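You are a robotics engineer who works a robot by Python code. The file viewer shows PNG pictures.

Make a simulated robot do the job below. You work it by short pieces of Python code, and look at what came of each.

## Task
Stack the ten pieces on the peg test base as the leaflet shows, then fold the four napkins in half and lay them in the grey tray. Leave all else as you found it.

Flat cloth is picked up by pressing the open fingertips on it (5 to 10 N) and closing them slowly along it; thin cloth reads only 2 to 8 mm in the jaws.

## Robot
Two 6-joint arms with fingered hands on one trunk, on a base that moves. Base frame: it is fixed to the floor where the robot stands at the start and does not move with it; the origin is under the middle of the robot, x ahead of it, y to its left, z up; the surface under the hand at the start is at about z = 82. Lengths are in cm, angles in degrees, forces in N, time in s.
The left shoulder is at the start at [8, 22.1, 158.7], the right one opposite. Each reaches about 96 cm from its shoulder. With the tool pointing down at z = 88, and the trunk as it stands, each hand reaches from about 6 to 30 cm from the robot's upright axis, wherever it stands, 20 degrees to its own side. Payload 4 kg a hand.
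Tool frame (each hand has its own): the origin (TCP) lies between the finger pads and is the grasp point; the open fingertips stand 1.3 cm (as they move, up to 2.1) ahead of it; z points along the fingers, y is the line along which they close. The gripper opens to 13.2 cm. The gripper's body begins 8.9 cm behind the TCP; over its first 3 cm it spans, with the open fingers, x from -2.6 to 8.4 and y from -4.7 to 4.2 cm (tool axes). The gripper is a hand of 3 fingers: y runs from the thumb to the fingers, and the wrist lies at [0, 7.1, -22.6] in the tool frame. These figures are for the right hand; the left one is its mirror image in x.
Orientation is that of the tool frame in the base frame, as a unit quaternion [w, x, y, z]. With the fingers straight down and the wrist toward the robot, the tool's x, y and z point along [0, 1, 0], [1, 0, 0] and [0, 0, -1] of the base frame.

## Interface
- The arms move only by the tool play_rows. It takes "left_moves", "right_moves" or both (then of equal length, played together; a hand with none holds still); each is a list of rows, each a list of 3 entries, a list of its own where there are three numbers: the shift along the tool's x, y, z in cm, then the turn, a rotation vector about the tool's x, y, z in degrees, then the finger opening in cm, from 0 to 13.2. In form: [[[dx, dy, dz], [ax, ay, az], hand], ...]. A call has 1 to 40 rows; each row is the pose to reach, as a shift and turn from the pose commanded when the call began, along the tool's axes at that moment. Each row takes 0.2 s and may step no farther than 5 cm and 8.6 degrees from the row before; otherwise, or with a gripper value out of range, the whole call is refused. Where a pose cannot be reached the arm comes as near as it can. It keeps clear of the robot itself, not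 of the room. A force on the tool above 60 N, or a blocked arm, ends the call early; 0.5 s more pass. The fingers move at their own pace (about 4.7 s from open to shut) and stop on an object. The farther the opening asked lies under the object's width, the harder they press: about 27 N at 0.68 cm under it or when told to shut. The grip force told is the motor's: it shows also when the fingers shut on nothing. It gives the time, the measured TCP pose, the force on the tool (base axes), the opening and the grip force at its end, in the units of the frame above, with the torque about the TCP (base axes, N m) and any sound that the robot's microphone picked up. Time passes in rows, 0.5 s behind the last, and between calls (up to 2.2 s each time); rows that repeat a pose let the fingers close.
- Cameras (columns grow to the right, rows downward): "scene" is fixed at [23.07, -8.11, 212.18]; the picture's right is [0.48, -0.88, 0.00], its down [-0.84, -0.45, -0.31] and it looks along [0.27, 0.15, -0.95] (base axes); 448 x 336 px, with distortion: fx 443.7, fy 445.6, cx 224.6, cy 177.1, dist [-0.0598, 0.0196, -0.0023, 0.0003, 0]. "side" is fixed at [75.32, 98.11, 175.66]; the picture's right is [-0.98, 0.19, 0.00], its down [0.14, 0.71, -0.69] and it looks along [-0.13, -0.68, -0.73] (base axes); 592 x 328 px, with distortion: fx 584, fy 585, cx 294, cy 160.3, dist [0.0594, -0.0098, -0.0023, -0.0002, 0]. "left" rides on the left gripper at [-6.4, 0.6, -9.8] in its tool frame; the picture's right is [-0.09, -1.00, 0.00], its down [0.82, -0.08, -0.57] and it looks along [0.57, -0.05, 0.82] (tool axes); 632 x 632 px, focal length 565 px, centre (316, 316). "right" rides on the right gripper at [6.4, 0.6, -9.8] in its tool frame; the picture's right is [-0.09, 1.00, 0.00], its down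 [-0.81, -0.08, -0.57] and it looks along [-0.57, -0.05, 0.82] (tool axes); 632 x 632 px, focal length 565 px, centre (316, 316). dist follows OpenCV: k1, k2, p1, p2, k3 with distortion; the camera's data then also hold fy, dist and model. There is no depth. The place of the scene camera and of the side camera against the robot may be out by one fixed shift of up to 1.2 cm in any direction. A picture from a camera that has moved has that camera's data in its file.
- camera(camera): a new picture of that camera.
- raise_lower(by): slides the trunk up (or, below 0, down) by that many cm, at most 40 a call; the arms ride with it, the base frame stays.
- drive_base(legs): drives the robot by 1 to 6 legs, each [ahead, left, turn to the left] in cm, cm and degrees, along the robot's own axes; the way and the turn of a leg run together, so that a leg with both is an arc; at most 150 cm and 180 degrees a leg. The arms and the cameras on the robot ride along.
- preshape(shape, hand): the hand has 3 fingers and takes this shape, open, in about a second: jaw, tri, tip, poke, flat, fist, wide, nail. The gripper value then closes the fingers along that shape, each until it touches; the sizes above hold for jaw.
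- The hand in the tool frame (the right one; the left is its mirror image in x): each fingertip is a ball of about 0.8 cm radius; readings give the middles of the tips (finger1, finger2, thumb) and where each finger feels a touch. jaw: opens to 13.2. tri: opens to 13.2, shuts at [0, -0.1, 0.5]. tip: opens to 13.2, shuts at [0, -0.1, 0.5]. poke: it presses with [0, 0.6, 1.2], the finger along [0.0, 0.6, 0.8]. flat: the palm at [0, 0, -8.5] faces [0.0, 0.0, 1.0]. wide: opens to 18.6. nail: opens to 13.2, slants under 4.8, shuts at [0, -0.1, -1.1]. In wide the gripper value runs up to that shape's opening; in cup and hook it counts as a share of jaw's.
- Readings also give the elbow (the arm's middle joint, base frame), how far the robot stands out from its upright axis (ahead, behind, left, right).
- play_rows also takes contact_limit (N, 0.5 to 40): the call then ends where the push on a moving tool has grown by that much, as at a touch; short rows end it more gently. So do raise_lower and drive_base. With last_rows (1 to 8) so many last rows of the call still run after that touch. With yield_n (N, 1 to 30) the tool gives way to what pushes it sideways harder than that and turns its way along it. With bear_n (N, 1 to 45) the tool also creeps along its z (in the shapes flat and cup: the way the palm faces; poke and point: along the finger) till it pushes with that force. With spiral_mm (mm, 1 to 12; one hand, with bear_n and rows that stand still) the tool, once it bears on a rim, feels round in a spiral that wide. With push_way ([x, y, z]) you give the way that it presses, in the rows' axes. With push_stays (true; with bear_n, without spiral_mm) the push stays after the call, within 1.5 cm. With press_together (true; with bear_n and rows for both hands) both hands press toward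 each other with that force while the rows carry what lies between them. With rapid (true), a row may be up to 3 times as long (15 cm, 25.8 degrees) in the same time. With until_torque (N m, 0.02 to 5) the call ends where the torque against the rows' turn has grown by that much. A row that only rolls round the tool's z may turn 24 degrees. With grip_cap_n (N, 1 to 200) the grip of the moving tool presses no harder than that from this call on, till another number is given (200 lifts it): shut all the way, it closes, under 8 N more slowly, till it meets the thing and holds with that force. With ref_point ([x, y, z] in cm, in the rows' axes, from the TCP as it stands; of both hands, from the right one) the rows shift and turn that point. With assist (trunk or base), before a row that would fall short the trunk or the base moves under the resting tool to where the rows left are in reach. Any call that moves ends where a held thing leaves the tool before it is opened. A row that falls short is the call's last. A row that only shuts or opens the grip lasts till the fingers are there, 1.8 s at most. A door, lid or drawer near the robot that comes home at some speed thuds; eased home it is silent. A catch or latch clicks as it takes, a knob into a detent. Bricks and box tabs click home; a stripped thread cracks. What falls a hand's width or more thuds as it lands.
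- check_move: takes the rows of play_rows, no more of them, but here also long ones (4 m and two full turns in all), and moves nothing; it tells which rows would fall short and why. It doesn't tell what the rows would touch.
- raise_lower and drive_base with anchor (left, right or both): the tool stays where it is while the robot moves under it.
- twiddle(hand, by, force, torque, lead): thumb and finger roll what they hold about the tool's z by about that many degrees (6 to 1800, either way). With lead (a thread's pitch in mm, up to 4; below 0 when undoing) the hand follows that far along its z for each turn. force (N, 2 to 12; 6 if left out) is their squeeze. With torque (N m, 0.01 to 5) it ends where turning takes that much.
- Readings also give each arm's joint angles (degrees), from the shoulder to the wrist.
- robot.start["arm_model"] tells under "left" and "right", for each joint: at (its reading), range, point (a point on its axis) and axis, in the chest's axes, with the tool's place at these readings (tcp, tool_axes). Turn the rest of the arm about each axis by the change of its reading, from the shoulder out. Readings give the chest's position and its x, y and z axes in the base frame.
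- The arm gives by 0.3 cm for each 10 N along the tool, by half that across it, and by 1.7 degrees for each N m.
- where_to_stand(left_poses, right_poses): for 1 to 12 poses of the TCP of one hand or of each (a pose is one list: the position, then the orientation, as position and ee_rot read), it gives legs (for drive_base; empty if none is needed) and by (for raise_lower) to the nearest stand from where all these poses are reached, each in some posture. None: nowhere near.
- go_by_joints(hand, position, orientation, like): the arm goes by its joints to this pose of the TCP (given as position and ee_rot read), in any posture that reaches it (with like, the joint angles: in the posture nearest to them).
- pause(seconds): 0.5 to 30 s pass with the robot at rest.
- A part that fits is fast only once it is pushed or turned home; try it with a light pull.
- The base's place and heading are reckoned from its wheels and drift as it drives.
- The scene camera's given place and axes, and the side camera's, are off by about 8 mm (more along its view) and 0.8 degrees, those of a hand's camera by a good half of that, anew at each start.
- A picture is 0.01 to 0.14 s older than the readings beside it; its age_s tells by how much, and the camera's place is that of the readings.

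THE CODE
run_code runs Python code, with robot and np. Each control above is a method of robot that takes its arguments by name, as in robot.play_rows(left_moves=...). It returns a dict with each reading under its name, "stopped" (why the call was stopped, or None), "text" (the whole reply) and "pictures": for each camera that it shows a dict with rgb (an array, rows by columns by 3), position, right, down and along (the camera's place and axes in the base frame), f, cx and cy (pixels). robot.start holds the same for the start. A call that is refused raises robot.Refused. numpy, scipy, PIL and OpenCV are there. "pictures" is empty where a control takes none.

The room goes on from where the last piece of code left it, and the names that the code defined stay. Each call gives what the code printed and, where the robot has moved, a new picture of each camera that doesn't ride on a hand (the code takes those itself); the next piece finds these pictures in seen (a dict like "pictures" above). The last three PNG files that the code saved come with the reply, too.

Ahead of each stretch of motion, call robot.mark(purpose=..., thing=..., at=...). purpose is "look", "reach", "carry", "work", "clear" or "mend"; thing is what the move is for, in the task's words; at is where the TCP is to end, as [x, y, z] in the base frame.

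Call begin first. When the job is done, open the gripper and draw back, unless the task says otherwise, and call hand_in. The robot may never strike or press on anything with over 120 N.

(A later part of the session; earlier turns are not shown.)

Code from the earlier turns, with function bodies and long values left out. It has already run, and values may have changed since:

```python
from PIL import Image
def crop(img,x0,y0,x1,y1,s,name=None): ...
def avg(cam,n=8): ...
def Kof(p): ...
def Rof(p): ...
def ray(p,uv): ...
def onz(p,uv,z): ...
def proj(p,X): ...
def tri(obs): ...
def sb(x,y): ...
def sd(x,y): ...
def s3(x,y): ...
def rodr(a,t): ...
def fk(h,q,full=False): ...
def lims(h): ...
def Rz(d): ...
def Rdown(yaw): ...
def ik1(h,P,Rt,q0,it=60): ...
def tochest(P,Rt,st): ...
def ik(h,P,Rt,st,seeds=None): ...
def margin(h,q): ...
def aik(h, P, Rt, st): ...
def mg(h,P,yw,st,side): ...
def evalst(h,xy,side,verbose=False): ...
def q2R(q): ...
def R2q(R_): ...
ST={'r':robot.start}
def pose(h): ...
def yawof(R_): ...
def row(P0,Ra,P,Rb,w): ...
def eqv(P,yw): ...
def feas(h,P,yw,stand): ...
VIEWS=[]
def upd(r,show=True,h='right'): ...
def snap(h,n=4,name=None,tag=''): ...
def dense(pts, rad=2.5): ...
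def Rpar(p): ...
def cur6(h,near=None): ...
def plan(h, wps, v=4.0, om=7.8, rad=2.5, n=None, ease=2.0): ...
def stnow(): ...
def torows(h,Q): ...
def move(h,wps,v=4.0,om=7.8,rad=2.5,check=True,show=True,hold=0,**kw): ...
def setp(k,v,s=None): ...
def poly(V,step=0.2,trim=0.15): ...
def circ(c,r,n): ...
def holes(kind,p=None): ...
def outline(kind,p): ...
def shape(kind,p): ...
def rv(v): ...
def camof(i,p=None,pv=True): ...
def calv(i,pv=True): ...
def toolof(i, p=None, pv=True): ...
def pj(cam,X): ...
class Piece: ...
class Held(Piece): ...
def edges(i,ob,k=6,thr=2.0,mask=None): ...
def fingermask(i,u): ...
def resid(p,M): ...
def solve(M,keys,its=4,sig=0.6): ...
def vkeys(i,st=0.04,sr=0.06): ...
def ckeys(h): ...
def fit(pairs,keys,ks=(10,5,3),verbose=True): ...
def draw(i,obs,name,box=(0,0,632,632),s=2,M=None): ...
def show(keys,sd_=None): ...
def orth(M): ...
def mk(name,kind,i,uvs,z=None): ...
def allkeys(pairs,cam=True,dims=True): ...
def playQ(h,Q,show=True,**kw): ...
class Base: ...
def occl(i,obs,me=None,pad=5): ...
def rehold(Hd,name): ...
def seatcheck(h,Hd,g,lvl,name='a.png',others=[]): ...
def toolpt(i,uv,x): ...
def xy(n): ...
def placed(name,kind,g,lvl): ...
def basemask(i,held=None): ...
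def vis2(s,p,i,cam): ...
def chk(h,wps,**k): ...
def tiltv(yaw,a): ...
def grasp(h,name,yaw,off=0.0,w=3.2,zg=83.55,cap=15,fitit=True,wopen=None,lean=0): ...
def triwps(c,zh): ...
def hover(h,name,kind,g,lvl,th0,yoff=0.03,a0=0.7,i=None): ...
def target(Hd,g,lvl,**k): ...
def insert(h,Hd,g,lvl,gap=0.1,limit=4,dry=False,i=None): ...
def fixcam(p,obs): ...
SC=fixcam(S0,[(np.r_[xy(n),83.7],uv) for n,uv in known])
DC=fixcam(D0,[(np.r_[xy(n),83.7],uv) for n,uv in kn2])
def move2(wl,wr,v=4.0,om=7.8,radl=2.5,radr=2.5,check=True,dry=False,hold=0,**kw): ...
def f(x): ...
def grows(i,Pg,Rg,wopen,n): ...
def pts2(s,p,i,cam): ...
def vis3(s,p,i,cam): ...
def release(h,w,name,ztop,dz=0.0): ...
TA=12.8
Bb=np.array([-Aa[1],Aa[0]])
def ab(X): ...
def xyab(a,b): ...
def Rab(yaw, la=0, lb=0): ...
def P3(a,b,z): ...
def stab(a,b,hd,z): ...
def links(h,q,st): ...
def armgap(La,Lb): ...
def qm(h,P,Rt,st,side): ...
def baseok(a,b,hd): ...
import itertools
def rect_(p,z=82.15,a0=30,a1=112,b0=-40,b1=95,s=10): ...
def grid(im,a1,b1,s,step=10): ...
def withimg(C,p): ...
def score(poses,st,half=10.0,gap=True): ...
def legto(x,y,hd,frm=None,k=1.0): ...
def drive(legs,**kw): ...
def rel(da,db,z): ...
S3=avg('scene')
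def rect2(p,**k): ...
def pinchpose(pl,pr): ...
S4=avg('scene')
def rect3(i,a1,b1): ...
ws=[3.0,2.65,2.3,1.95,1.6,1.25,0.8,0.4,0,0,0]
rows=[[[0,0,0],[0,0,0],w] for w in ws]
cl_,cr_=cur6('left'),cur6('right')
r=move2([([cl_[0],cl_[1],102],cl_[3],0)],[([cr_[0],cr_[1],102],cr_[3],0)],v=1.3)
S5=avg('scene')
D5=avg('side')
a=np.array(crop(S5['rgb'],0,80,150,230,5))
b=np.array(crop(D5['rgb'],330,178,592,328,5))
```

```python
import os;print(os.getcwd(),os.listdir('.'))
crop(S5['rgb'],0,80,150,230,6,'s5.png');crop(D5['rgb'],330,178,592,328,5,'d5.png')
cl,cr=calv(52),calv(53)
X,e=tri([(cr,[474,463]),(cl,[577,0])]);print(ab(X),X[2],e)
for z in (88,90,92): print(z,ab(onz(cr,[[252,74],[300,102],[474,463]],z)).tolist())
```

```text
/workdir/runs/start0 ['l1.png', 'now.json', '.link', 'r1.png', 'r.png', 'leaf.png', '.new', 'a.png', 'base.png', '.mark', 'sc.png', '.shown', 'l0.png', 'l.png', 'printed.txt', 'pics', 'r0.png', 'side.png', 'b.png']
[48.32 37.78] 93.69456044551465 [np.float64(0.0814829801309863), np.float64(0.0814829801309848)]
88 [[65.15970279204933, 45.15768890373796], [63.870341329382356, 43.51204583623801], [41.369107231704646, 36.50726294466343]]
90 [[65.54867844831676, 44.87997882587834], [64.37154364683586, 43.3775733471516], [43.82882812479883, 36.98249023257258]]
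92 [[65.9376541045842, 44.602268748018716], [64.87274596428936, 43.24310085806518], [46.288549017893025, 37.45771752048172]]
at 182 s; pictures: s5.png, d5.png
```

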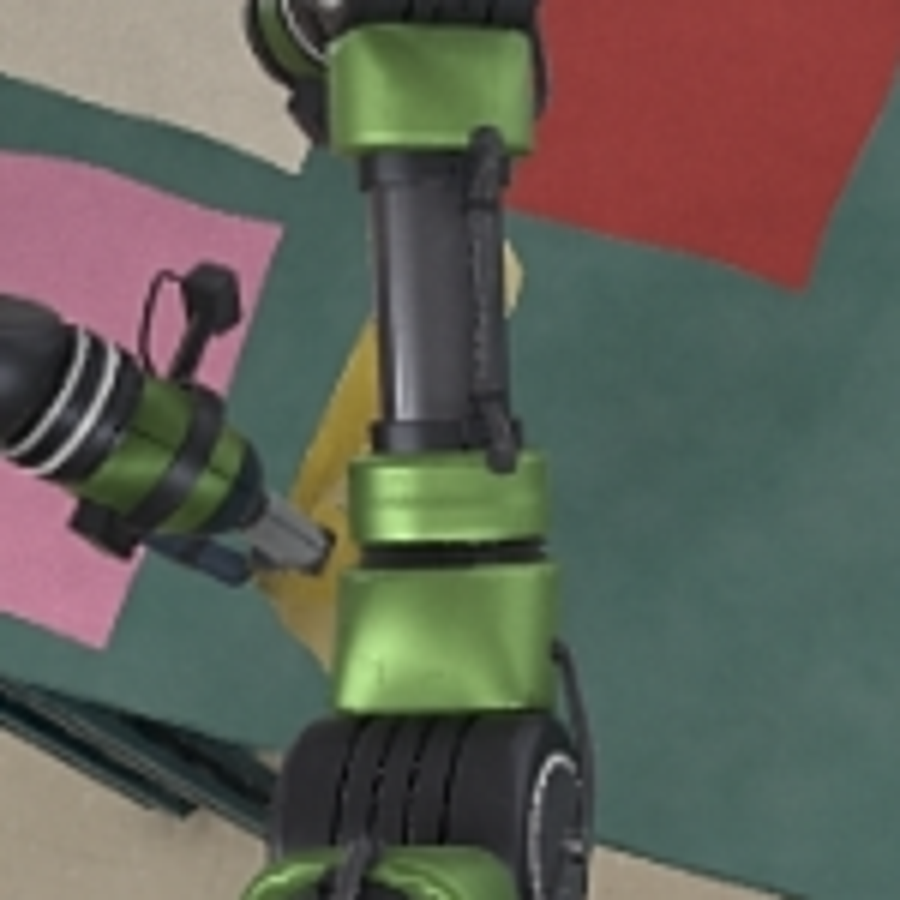

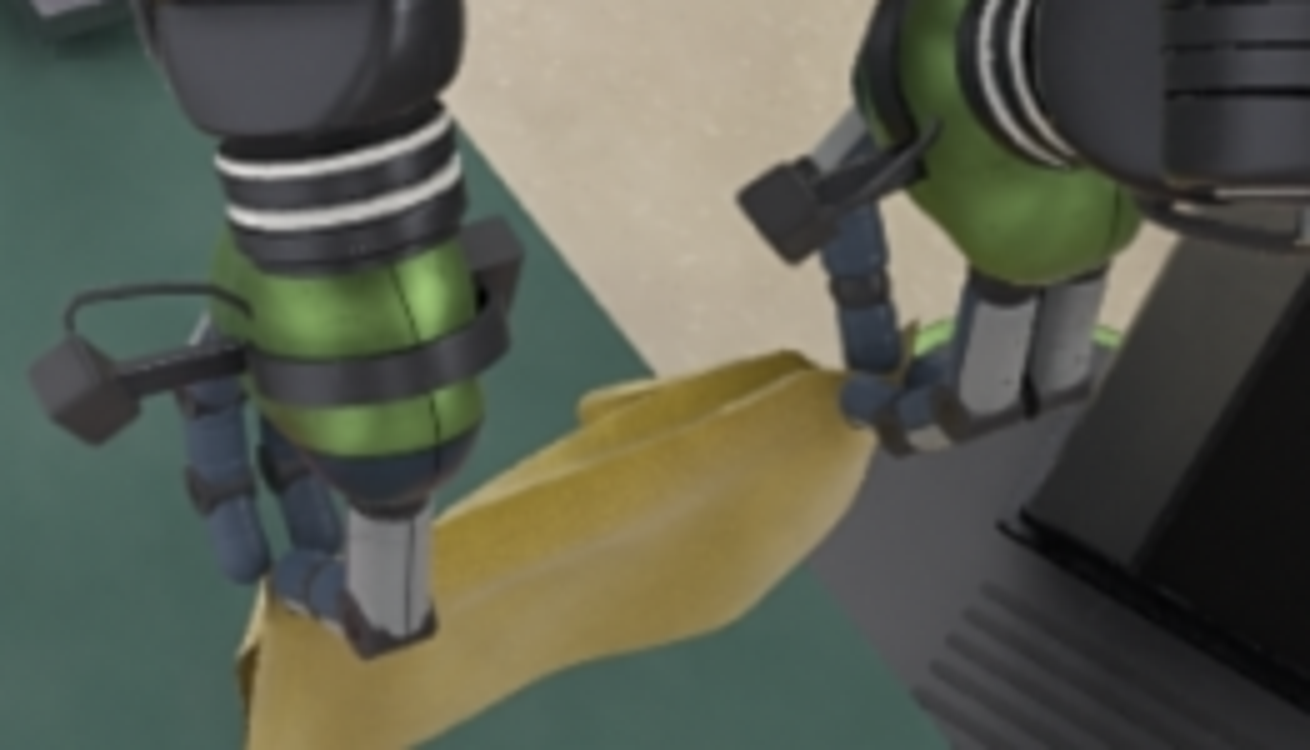

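```python
def sd5(x,y): return [330+(x+.5)/5-.5,178+(y+.5)/5-.5]
def ss5(x,y): return [(x+.5)/6-.5,80+(y+.5)/6-.5]
def abz(X): return np.r_[ab(X),X[2]].round(1)
def onb(p,uv,b):
    d=ray(p,uv)[0];o=np.array(p['position']);return abz(o+d*(b-o[:2]@Bb)/(d[:2]@Bb))
print('TCPs',abz(pose('left')[0]),abz(pose('right')[0]))
X,e=tri([(cl,[355,388]),(DC,sd5(912,322))]);print('ridge near tip',abz(X),e)
X,e=tri([(cl,[577,0]),(cr,[474,463]),(DC,sd5(580,402))]);print('flare',abz(X),e)
for nm,uv in [('left bottom kink',sd5(730,625)),('left bottom mid',sd5(570,665)),('left bottom far',sd5(410,748)),('ridge',sd5(790,352)),('ridge2',sd5(600,450))]: print(nm,[onb(DC,uv,b).tolist() for b in (42,44,46,48)])
for nm,uv in [('scene near corner',ss5(330,672)),('scene far',ss5(520,270))]: print(nm,[abz(onz(SC,uv,z)).tolist() for z in (88,91,94,97)])
crop(VIEWS[52]['rgb'],240,0,632,420,3,'l5.png');_=crop(VIEWS[53]['rgb'],180,40,520,632,2,'r5.png')
```

```text
TCPs [ 44.1  44.5 101.7] [ 63.9  43.2 101.7]
ridge near tip [ 41.6  43.4 101.3] [np.float64(0.05330049971257522), np.float64(0.05330049971256091)]
flare [48.3 37.8 93.6] [np.float64(0.15416471281492294), np.float64(0.01637201751405202), np.float64(0.13991065285925425)]
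left bottom kink [[41.9, 42.0, 81.1], [44.7, 44.0, 86.3], [47.6, 46.0, 91.5], [50.5, 48.0, 96.7]]
left bottom mid [[49.2, 42.0, 83.6], [51.7, 44.0, 88.7], [54.2, 46.0, 93.7], [56.7, 48.0, 98.8]]
left bottom far [[55.6, 42.0, 82.6], [57.7, 44.0, 87.7], [59.9, 46.0, 92.8], [62.0, 48.0, 97.9]]
ridge [[44.6, 42.0, 99.5], [47.3, 44.0, 103.7], [50.1, 46.0, 107.9], [52.8, 48.0, 112.0]]
ridge2 [[51.4, 42.0, 98.3], [53.7, 44.0, 102.5], [56.1, 46.0, 106.7], [58.5, 48.0, 111.0]]
scene near corner [[41.7, 45.6, 88.0], [41.2, 44.2, 91.0], [40.7, 42.8, 94.0], [40.1, 41.4, 97.0]]
scene far [[64.6, 44.3, 88.0], [63.5, 42.9, 91.0], [62.5, 41.6, 94.0], [61.4, 40.2, 97.0]]
at 182 s; pictures: l5.png, r5.png
```

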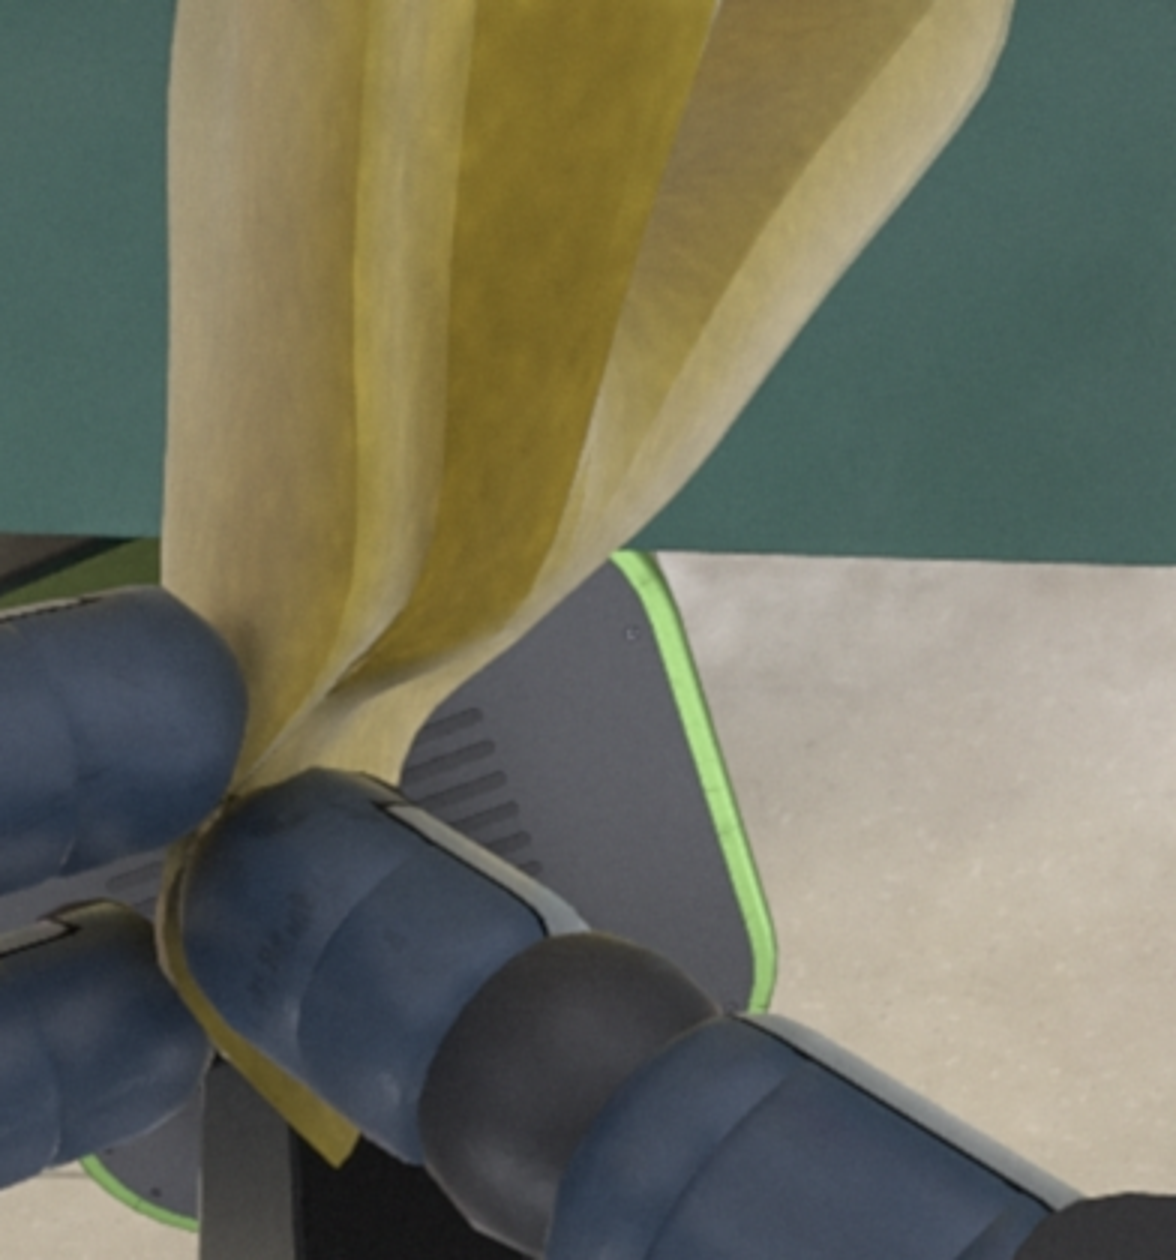

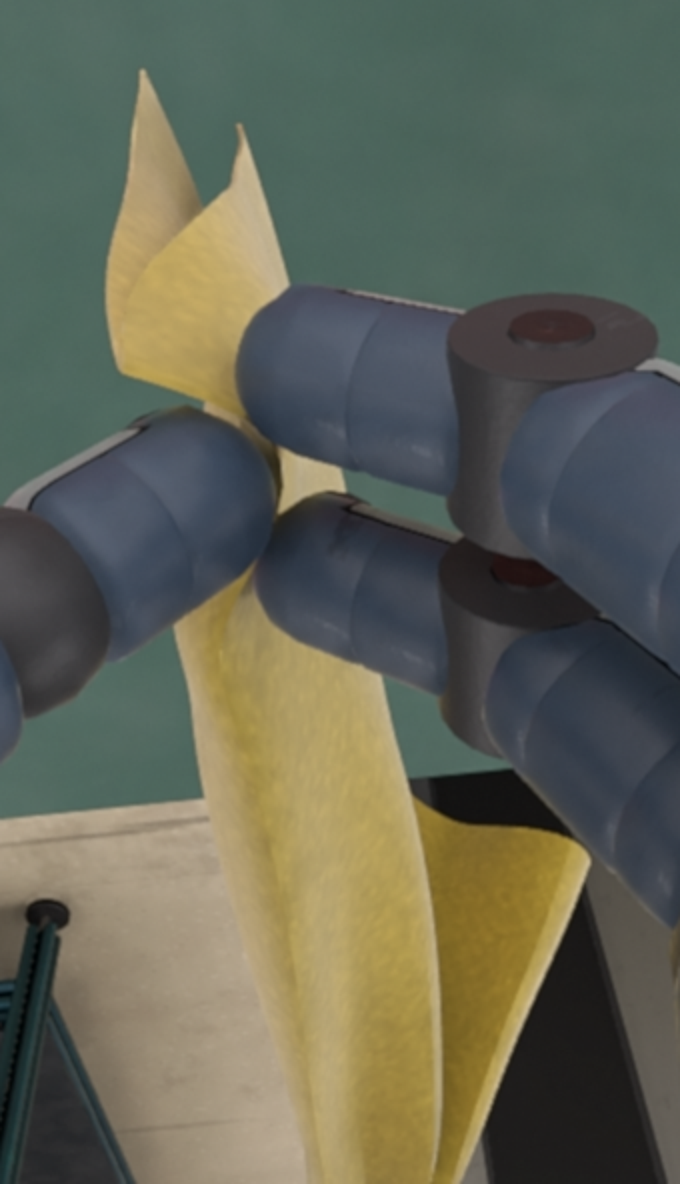

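```python
cl_,cr_=cur6('left'),cur6('right');d=cr_[:2]-cl_[:2];d/=np.linalg.norm(d)
QL=[np.r_[cl_[:2]-d*t,cl_[2:],0] for t in (0.1,0.2,0.3,0.4)];QR=[np.r_[cr_[:2]+d*t,cr_[2:],0] for t in (0.1,0.2,0.3,0.4)]
r=robot.play_rows(left_moves=torows('left',QL),right_moves=torows('right',QR),contact_limit=4);upd(r,True,'left');upd(r,True,'right')
vl=snap('left',name='l1.png');vr=snap('right',name='r1.png');print(len(VIEWS)-1)
_=crop(avg('side')['rgb'],330,178,592,328,4,'d6.png')
```

```text
t 183.3 left [ 32.86  53.08 101.71] yaw 99.52 tilt [0.22 0.13] F [4.0, -0.1, -0.6] w 0.83 g 24.9 stop None base [-15.25, 33.56, 38.2] chest 144.16
    ["left joints allow a turn about the tool's z of: [10.0, -70.0]", "right joints allow a turn about the tool's z of: [50.0, -40.0]"]
t 183.3 right [ 52.98  56.32 101.71] yaw -80.48 tilt [-0.11 -0.01] F [-3.1, -0.9, 0.0] w 1.01 g 25.1 stop None base [-15.25, 33.56, 38.2] chest 144.16
    ["left joints allow a turn about the tool's z of: [10.0, -70.0]", "right joints allow a turn about the tool's z of: [50.0, -40.0]"]
55
at 183 s; pictures: scene, side, l1.png, r1.png, d6.png
```

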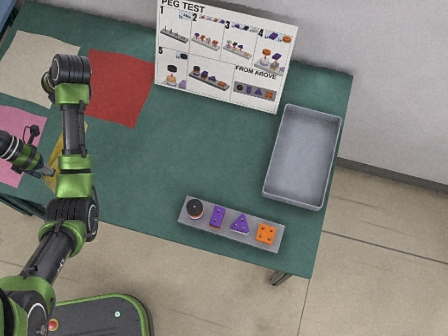

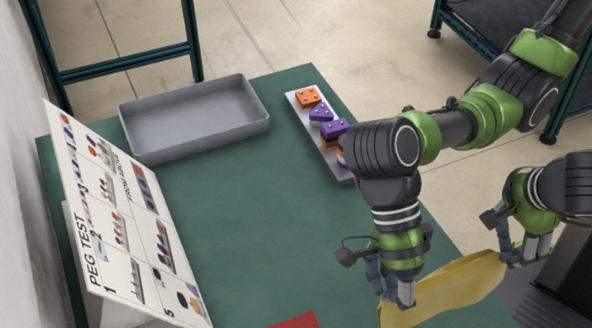

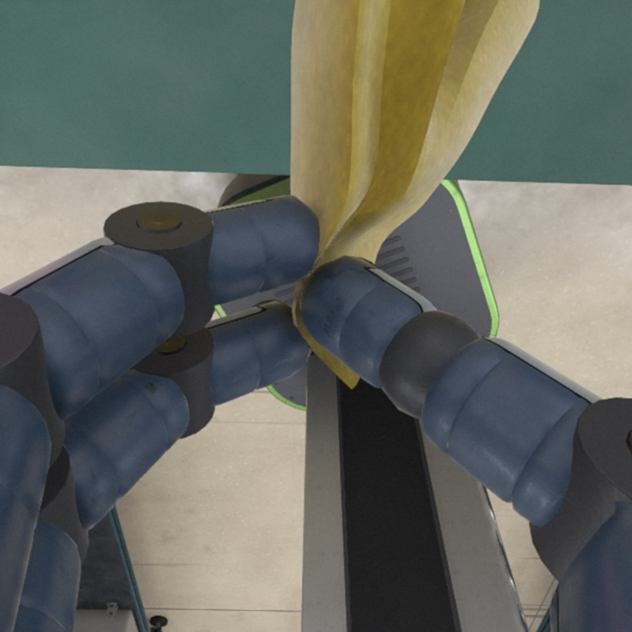

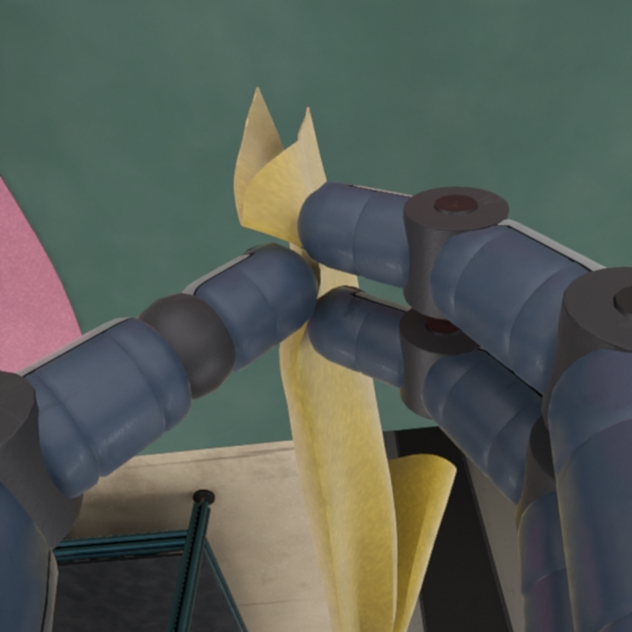

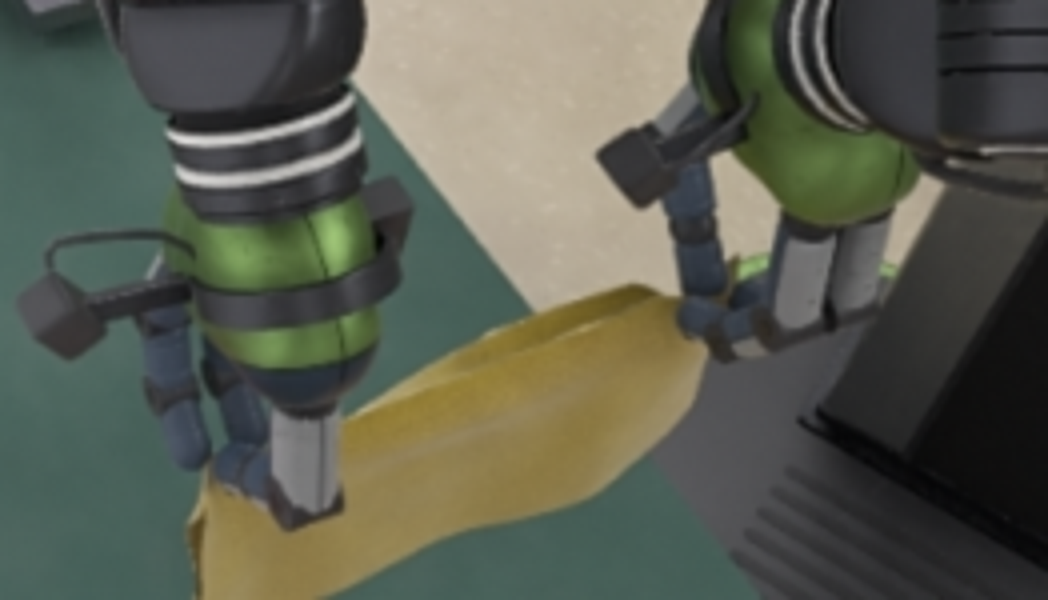

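```python
res=[]
for hd,a,b in itertools.product((22,25.4,29),np.arange(5,15,1.),range(-42,-22,2)):
    if not baseok(a,b,hd): continue
    poses=[(73.7,-30,101.7,0,0),(73.7,-29.5,95,0,0),(73.7,-18.7,84.2,0,8),(73.7,-20,95,0,4)]
    m,g=score(poses,stab(a,b,hd,144.16))
    if m>0: res.append((round(m,1),hd,a,b,round(g,1)))
res.sort(reverse=True)
for hd in (22,25.4,29): print([tuple(map(float,r_)) for r_ in res if r_[1]==hd][:8])
# tray from the fixed cameras
Image.fromarray(np.hstack([grid(rect_(withimg(SC,S3),z=z,a0=54,a1=94,b0=-37,b1=-9,s=20),94,-9,20,5) for z in (87.0,82.4)])).save('t.png')
```

```text
[(1.2, 22.0, 11.0, -30.0, 2.4)]
[(9.1, 25.4, 14.0, -38.0, 4.3), (8.7, 25.4, 13.0, -36.0, 3.8), (7.7, 25.4, 12.0, -34.0, 3.2), (6.1, 25.4, 11.0, -32.0, 2.6), (3.7, 25.4, 10.0, -30.0, 2.1), (2.8, 25.4, 14.0, -40.0, 4.9), (2.8, 25.4, 13.0, -38.0, 4.4), (2.1, 25.4, 12.0, -36.0, 3.9)]
[(11.6, 29.0, 13.0, -38.0, 4.0), (11.3, 29.0, 12.0, -36.0, 3.5), (10.2, 29.0, 11.0, -34.0, 2.8), (9.5, 29.0, 14.0, -40.0, 4.5), (8.5, 29.0, 10.0, -32.0, 2.2), (6.5, 29.0, 13.0, -40.0, 4.6), (6.3, 29.0, 12.0, -38.0, 4.0), (6.2, 29.0, 14.0, -42.0, 5.1)]
at 183 s; pictures: t.png
```

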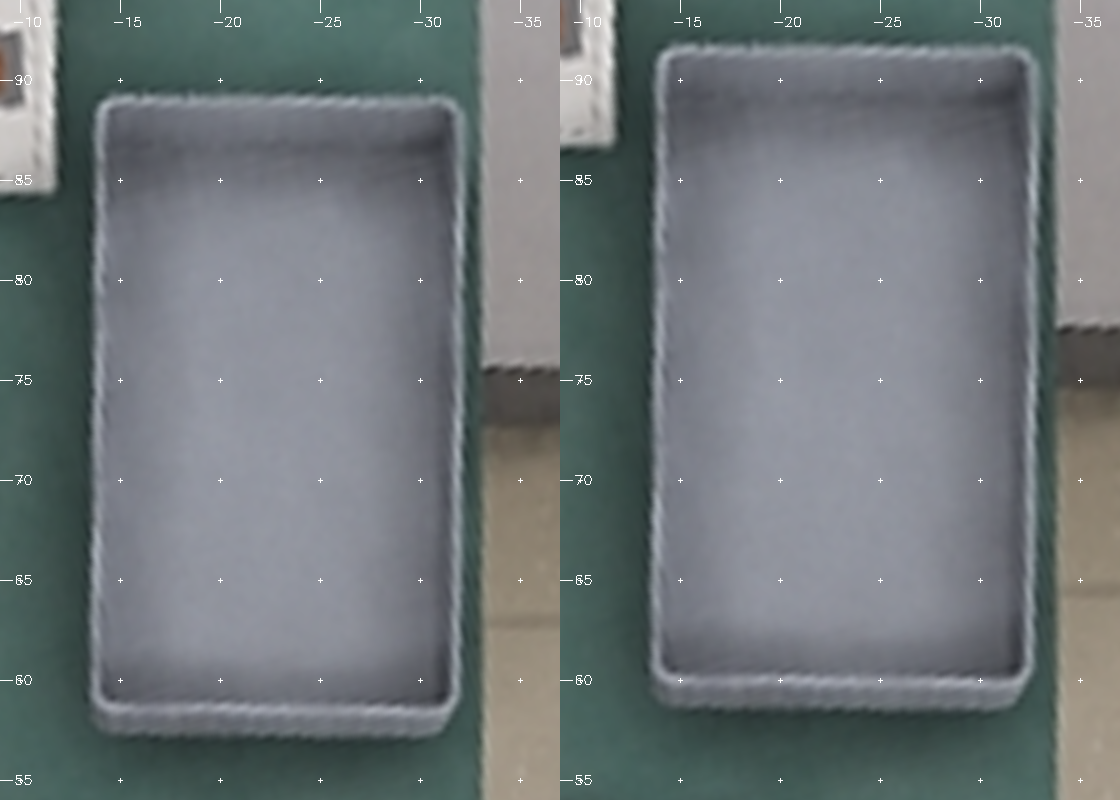

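```python
c44=calv(44);bx,by,bh=ST['r']['robot x, y, heading']
def rb(X): X=np.array(X).reshape(-1,3);return np.c_[(X[:,:2]-[bx,by])@Rz(bh)[:2,:2],X[:,2]].round(1)
X,e=tri([(c44,[243,256]),(SC,[52.5,325.5])]);print('estop',rb(X),e)
X,e=tri([(c44,[388,201]),(SC,[117.5,314.5])]);print('led',rb(X),e);zb=X[2]
print('outline',rb(onz(c44,[[358,163],[290,181],[230,204],[205,228],[195,260],[205,300],[240,365],[265,390],[295,400],[430,165],[455,195],[470,250]],zb-0.5)))
print('scene outline',rb(onz(SC,[[60,300],[100,294],[125,294],[140,303],[150,322],[35,315]],zb-0.5)))
crop(S3['rgb'],10,270,170,336,8,'u1.png');crop(S3['rgb'],255,255,305,295,16,'u2.png');_=crop(VIEWS[44]['rgb'],170,130,500,420,3,'u3.png')
```

```text
estop [[13.9 14.1 24.1]] [np.float64(0.052955582448493736), np.float64(0.0529555824485059)]
led [[ 14.  -13.1  24.4]] [np.float64(0.05841242336919401), np.float64(0.05841242336919964)]
outline [[ 22.  -10.8  23.9]
 [ 23.4   0.6  23.9]
 [ 23.6  11.7  23.9]
 [ 21.3  17.8  23.9]
 [ 16.4  22.6  23.9]
 [  8.   25.3  23.9]
 [ -9.   26.6  23.9]
 [-17.3  24.9  23.9]
 [-22.4  20.2  23.9]
 [ 17.1 -21.5  23.9]
 [ 10.5 -23.9  23.9]
 [ -0.8 -23.7  23.9]]
scene outline [[ 23.7  10.4  23.9]
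 [ 23.4  -6.5  23.9]
 [ 21.7 -16.9  23.9]
 [ 17.1 -22.7  23.9]
 [  8.9 -25.9  23.9]
 [ 19.3  21.2  23.9]]
at 183 s; pictures: u1.png, u2.png, u3.png
```

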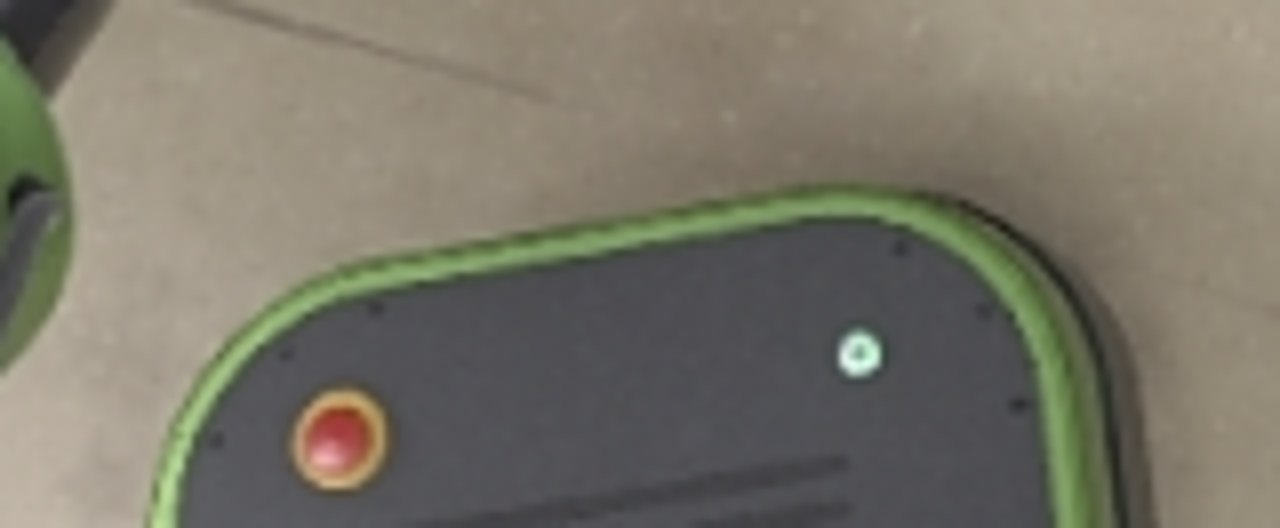

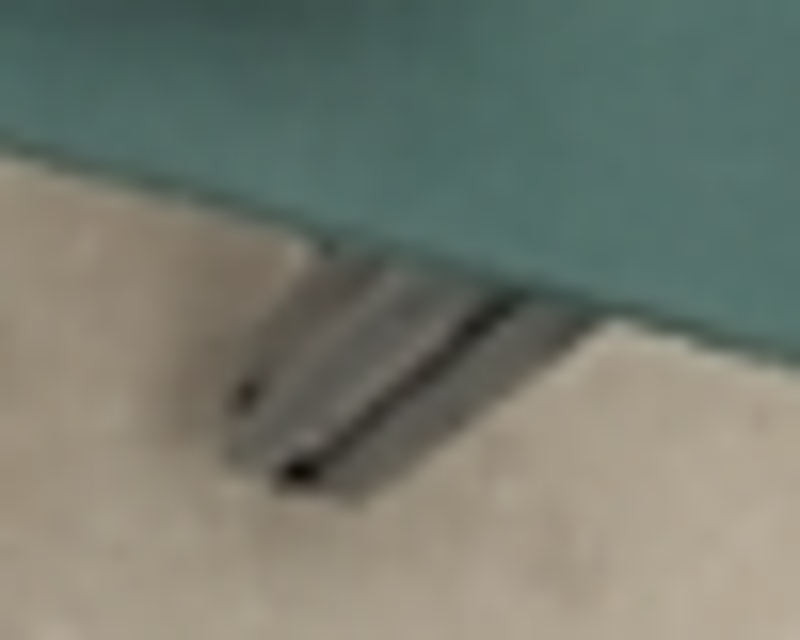

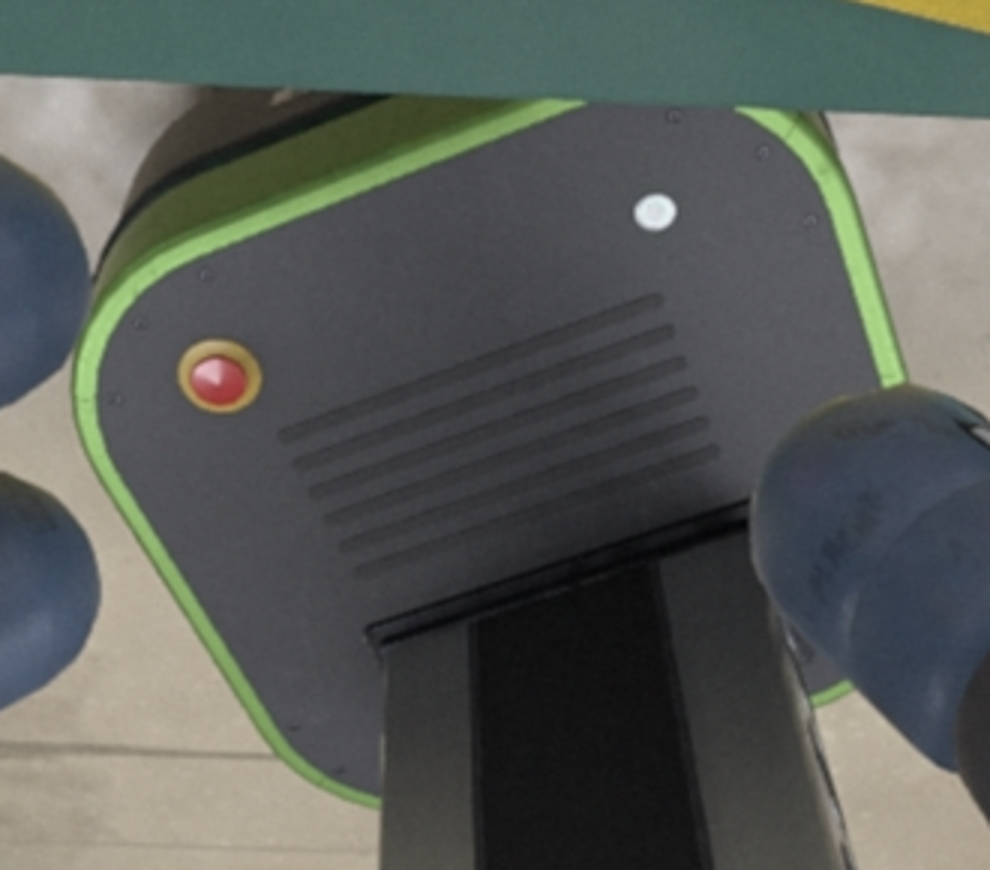

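```python
robot.mark(purpose='carry',thing='yellow napkin to the grey tray',at=P3(84,-19,84.5).tolist())
TST=(11.5,-36.0,29.0)
lg=legto(*xyab(*TST[:2]),TST[2]+TA);print(lg)
r=drive([lg])
vl=snap('left',name='l1.png');vr=snap('right',name='r1.png');print(len(VIEWS)-1)
print('TCPs',abz(pose('left')[0]),abz(pose('right')[0]))
D6=avg('side');_=crop(D6['rgb'],100,0,330,180,5,'d6.png')
```

```text
[-16.12, -72.8, 3.6]
t 187.4 left [ 64.93  -7.88 101.75] yaw 103.10 tilt [-0.13  0.1 ] F [4.6, 1.2, 0.5] w 0.83 g 25.4 stop None base [17.83, -30.45, 41.7] chest 144.16
t 187.4 right [ 84.91  -3.32 101.74] yaw -76.90 tilt [-0.13  0.1 ] F [-3.3, -1.1, 0.5] w 1.01 g 25.4 stop None base [17.83, -30.45, 41.7] chest 144.16
stand ab [ 10.64 -33.64] 28.900000000000002
57
TCPs [ 61.6 -22.1 101.8] [ 82.1 -22.  101.7]
at 189 s; pictures: scene, side, l1.png, r1.png, d6.png
```

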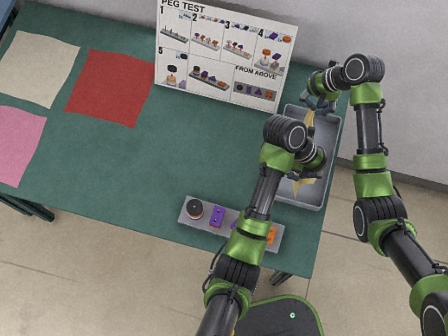

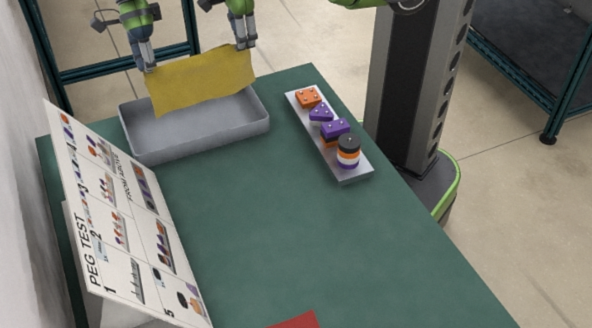

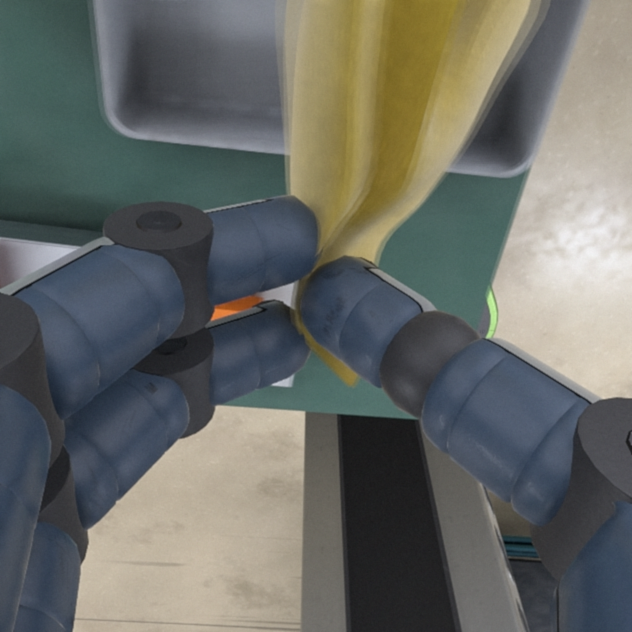

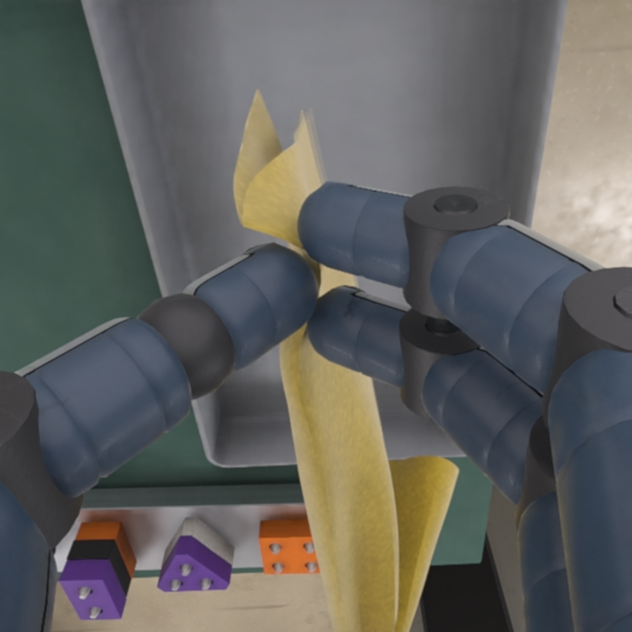

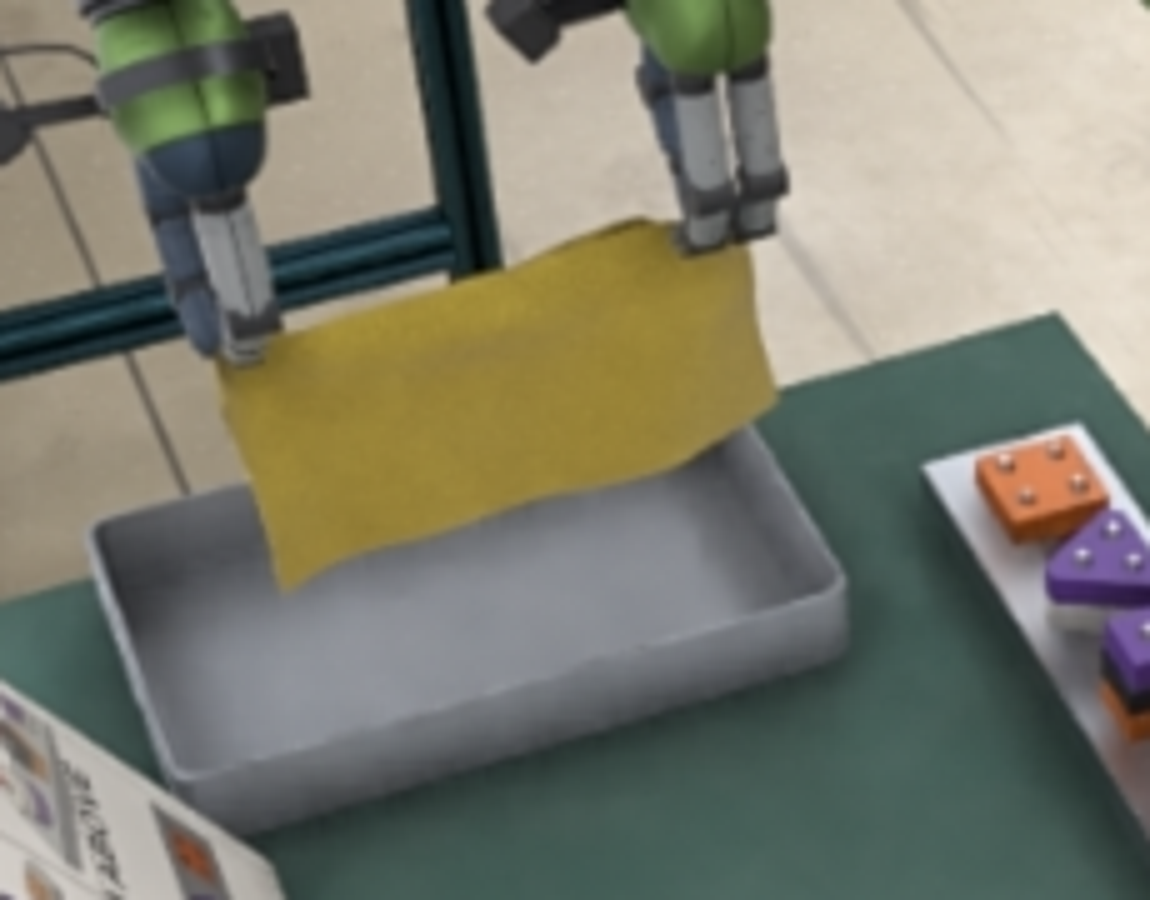

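```python
cl,cr=calv(56),calv(57)
print('left rim',ab(onz(cl,[[92,10],[104,100]],87.05)).round(2).tolist(),ab(onz(cr,[[87,5],[160,300],[207,450]],87.05)).round(2).tolist())
print('right rim',ab(onz(cl,[[586,10],[533,160]],87.05)).round(2).tolist(),ab(onz(cr,[[565,5],[534,210]],87.05)).round(2).tolist())
print('near rim',ab(onz(cl,[[150,140],[270,152],[480,174]],87.05)).round(2).tolist(),ab(onz(cr,[[240,465],[430,457]],87.05)).round(2).tolist())
def sd6(x,y): return [100+(x+.5)/5-.5,(y+.5)/5-.5]
for nm,uv in [('far bottom',sd6(285,592)),('mid',sd6(520,500)),('kink',sd6(680,465)),('near bottom',sd6(780,400)),('far top',sd6(218,365)),('near top',sd6(748,240)),('mid top',sd6(450,285))]: print(nm,[onb(DC,uv,b).tolist() for b in (-21,-22,-23)])
X,e=tri([(cr,[258,90]),(DC,sd6(285,592))]);print(abz(X),e)
```

```text
left rim [[63.72, -13.46], [60.5, -13.5]] [[85.82, -13.88], [72.61, -13.38], [61.35, -13.57]]
right rim [[65.46, -31.57], [59.74, -31.44]] [[84.32, -31.63], [76.04, -31.61]]
near rim [[59.04, -15.22], [59.01, -20.25], [58.91, -29.35]] [[59.8, -15.39], [59.56, -27.41]]
far bottom [[82.4, -21.0, 89.0], [82.3, -22.0, 88.2], [82.1, -23.0, 87.3]]
mid [[71.5, -21.0, 90.5], [71.2, -22.0, 89.7], [71.0, -23.0, 88.8]]
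kink [[63.9, -21.0, 90.0], [63.6, -22.0, 89.1], [63.3, -23.0, 88.3]]
near bottom [[58.9, -21.0, 92.1], [58.6, -22.0, 91.2], [58.2, -23.0, 90.4]]
far top [[83.0, -21.0, 101.6], [82.9, -22.0, 100.8], [82.7, -23.0, 100.1]]
near top [[60.0, -21.0, 101.1], [59.6, -22.0, 100.3], [59.3, -23.0, 99.6]]
mid top [[73.1, -21.0, 102.6], [72.9, -22.0, 101.9], [72.6, -23.0, 101.1]]
[ 82.7 -20.1  89.7] [np.float64(0.2010515304520943), np.float64(0.20105153045208773)]
at 189 s; pictures: none, as the robot has not moved
```

```python
def tl_(la=0,lb=0): return (Rz(TA)@np.array([lb,-la,0.]))[:2].tolist()
def lay(ac,pts,half=10.1,rot=0.0,la=0):
    wl=[];wr=[]
    for b,z,lb,*w in pts:
        w=w[0] if w else 0;db=half*np.sin(np.radians(rot))
        wl.append((P3(ac-half,b-db,z),TA+90+rot,w,tl_(la,lb)));wr.append((P3(ac+half,b+db,z),TA-90+rot,w,tl_(la,lb)))
    return wl,wr
AC=74.4
full=[(-29,98.5,0),(-30.8,96.0,0),(-29.3,94.4,0),(-24.5,90.3,3),(-19.7,85.6,7),(-18.4,84.2,8)]
wl,wr=lay(AC,full);print(move2(wl,wr,v=1.2,radl=1,radr=1,dry=True))
for (P,y,w,t),(P2,y2,w2,t2) in zip(wl,wr): print(aik('left',P,Rpar([0,0,0,y,*t]),stnow()),aik('right',P2,Rpar([0,0,0,y2,*t2]),stnow()))
```

```text
(26, 'every row is in reach\nleft fingertips at the last pose, as now bent (base frame): [[67.8, -2.6, 84.0], [65.4, -3.1, 84.0], [66.9, -4.3, 84.0]]\nright fingertips at the last pose, as now bent (base frame): [[87.8, 0.3, 83.8], [85.5, -0.1, 83.8], [86.4, 1.4, 84.2]]')
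[-40.16  34.49  70.96  38.64 -95.12 108.53] [ 15.81  33.16  73.27  38.3  -94.79 110.52]
[-41.88  34.61  66.57  38.17 -90.73 107.18] [ 17.56  31.85  71.29  38.52 -93.26 107.13]
[-40.45  33.8   65.28  38.41 -89.96 104.77] [ 16.1   32.13  68.14  38.2  -90.12 106.48]
[-36.95  32.57  61.1   35.96 -88.36  98.77] [ 12.63  33.96  57.54  40.99 -80.4  103.3 ]
[-33.8   32.81  53.41  32.4  -84.35  92.22] [  9.61  39.11  39.43  47.31 -68.33  95.08]
[-32.92  33.26  50.39  31.56 -82.66  90.21] [  8.77  42.41  30.54  50.23 -63.98  90.62]
at 189 s; pictures: scene, side
```

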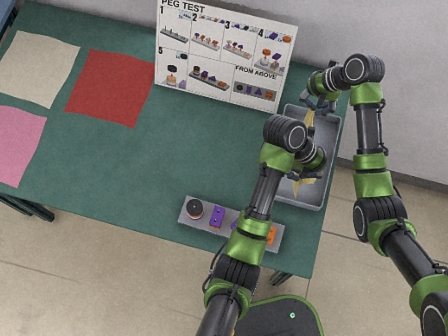

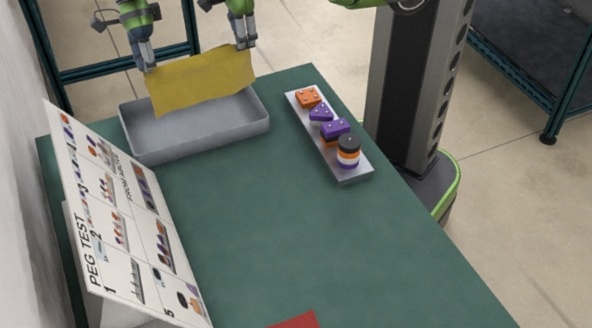

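```python
wl,wr=lay(AC,full[:4]);r=move2(wl,wr,v=1.2,radl=1,radr=1)
def looks(n=1):
    vl=snap('left',n=n,name='l1.png');vr=snap('right',n=n,name='r1.png');D=avg('side',n);S=avg('scene',n)
    a=np.array(crop(D['rgb'],100,20,300,180,5));b=np.array(crop(S['rgb'],250,80,370,240,5));Image.fromarray(np.hstack([a,b])).save('d6.png');print(len(VIEWS)-1)
looks(2)
```

```text
t 193.1 left [68.09 -9.5  90.31] yaw 102.75 tilt [-0.53  2.71] F [3.0, 0.4, -0.2] w 0.83 g 25.2 stop None base [18.05, -30.22, 41.9] chest 144.16
    ["left joints allow a turn about the tool's z of: [70.0, -70.0]", "right joints allow a turn about the tool's z of: [60.0, -50.0]"]
t 193.1 right [87.76 -5.02 90.26] yaw -77.13 tilt [-0.68  2.92] F [-0.6, -0.4, 0.6] w 1.01 g 24.5 stop None base [18.05, -30.22, 41.9] chest 144.16
    ["left joints allow a turn about the tool's z of: [70.0, -70.0]", "right joints allow a turn about the tool's z of: [60.0, -50.0]"]
59
at 193 s; pictures: scene, side, l1.png, r1.png, d6.png
```

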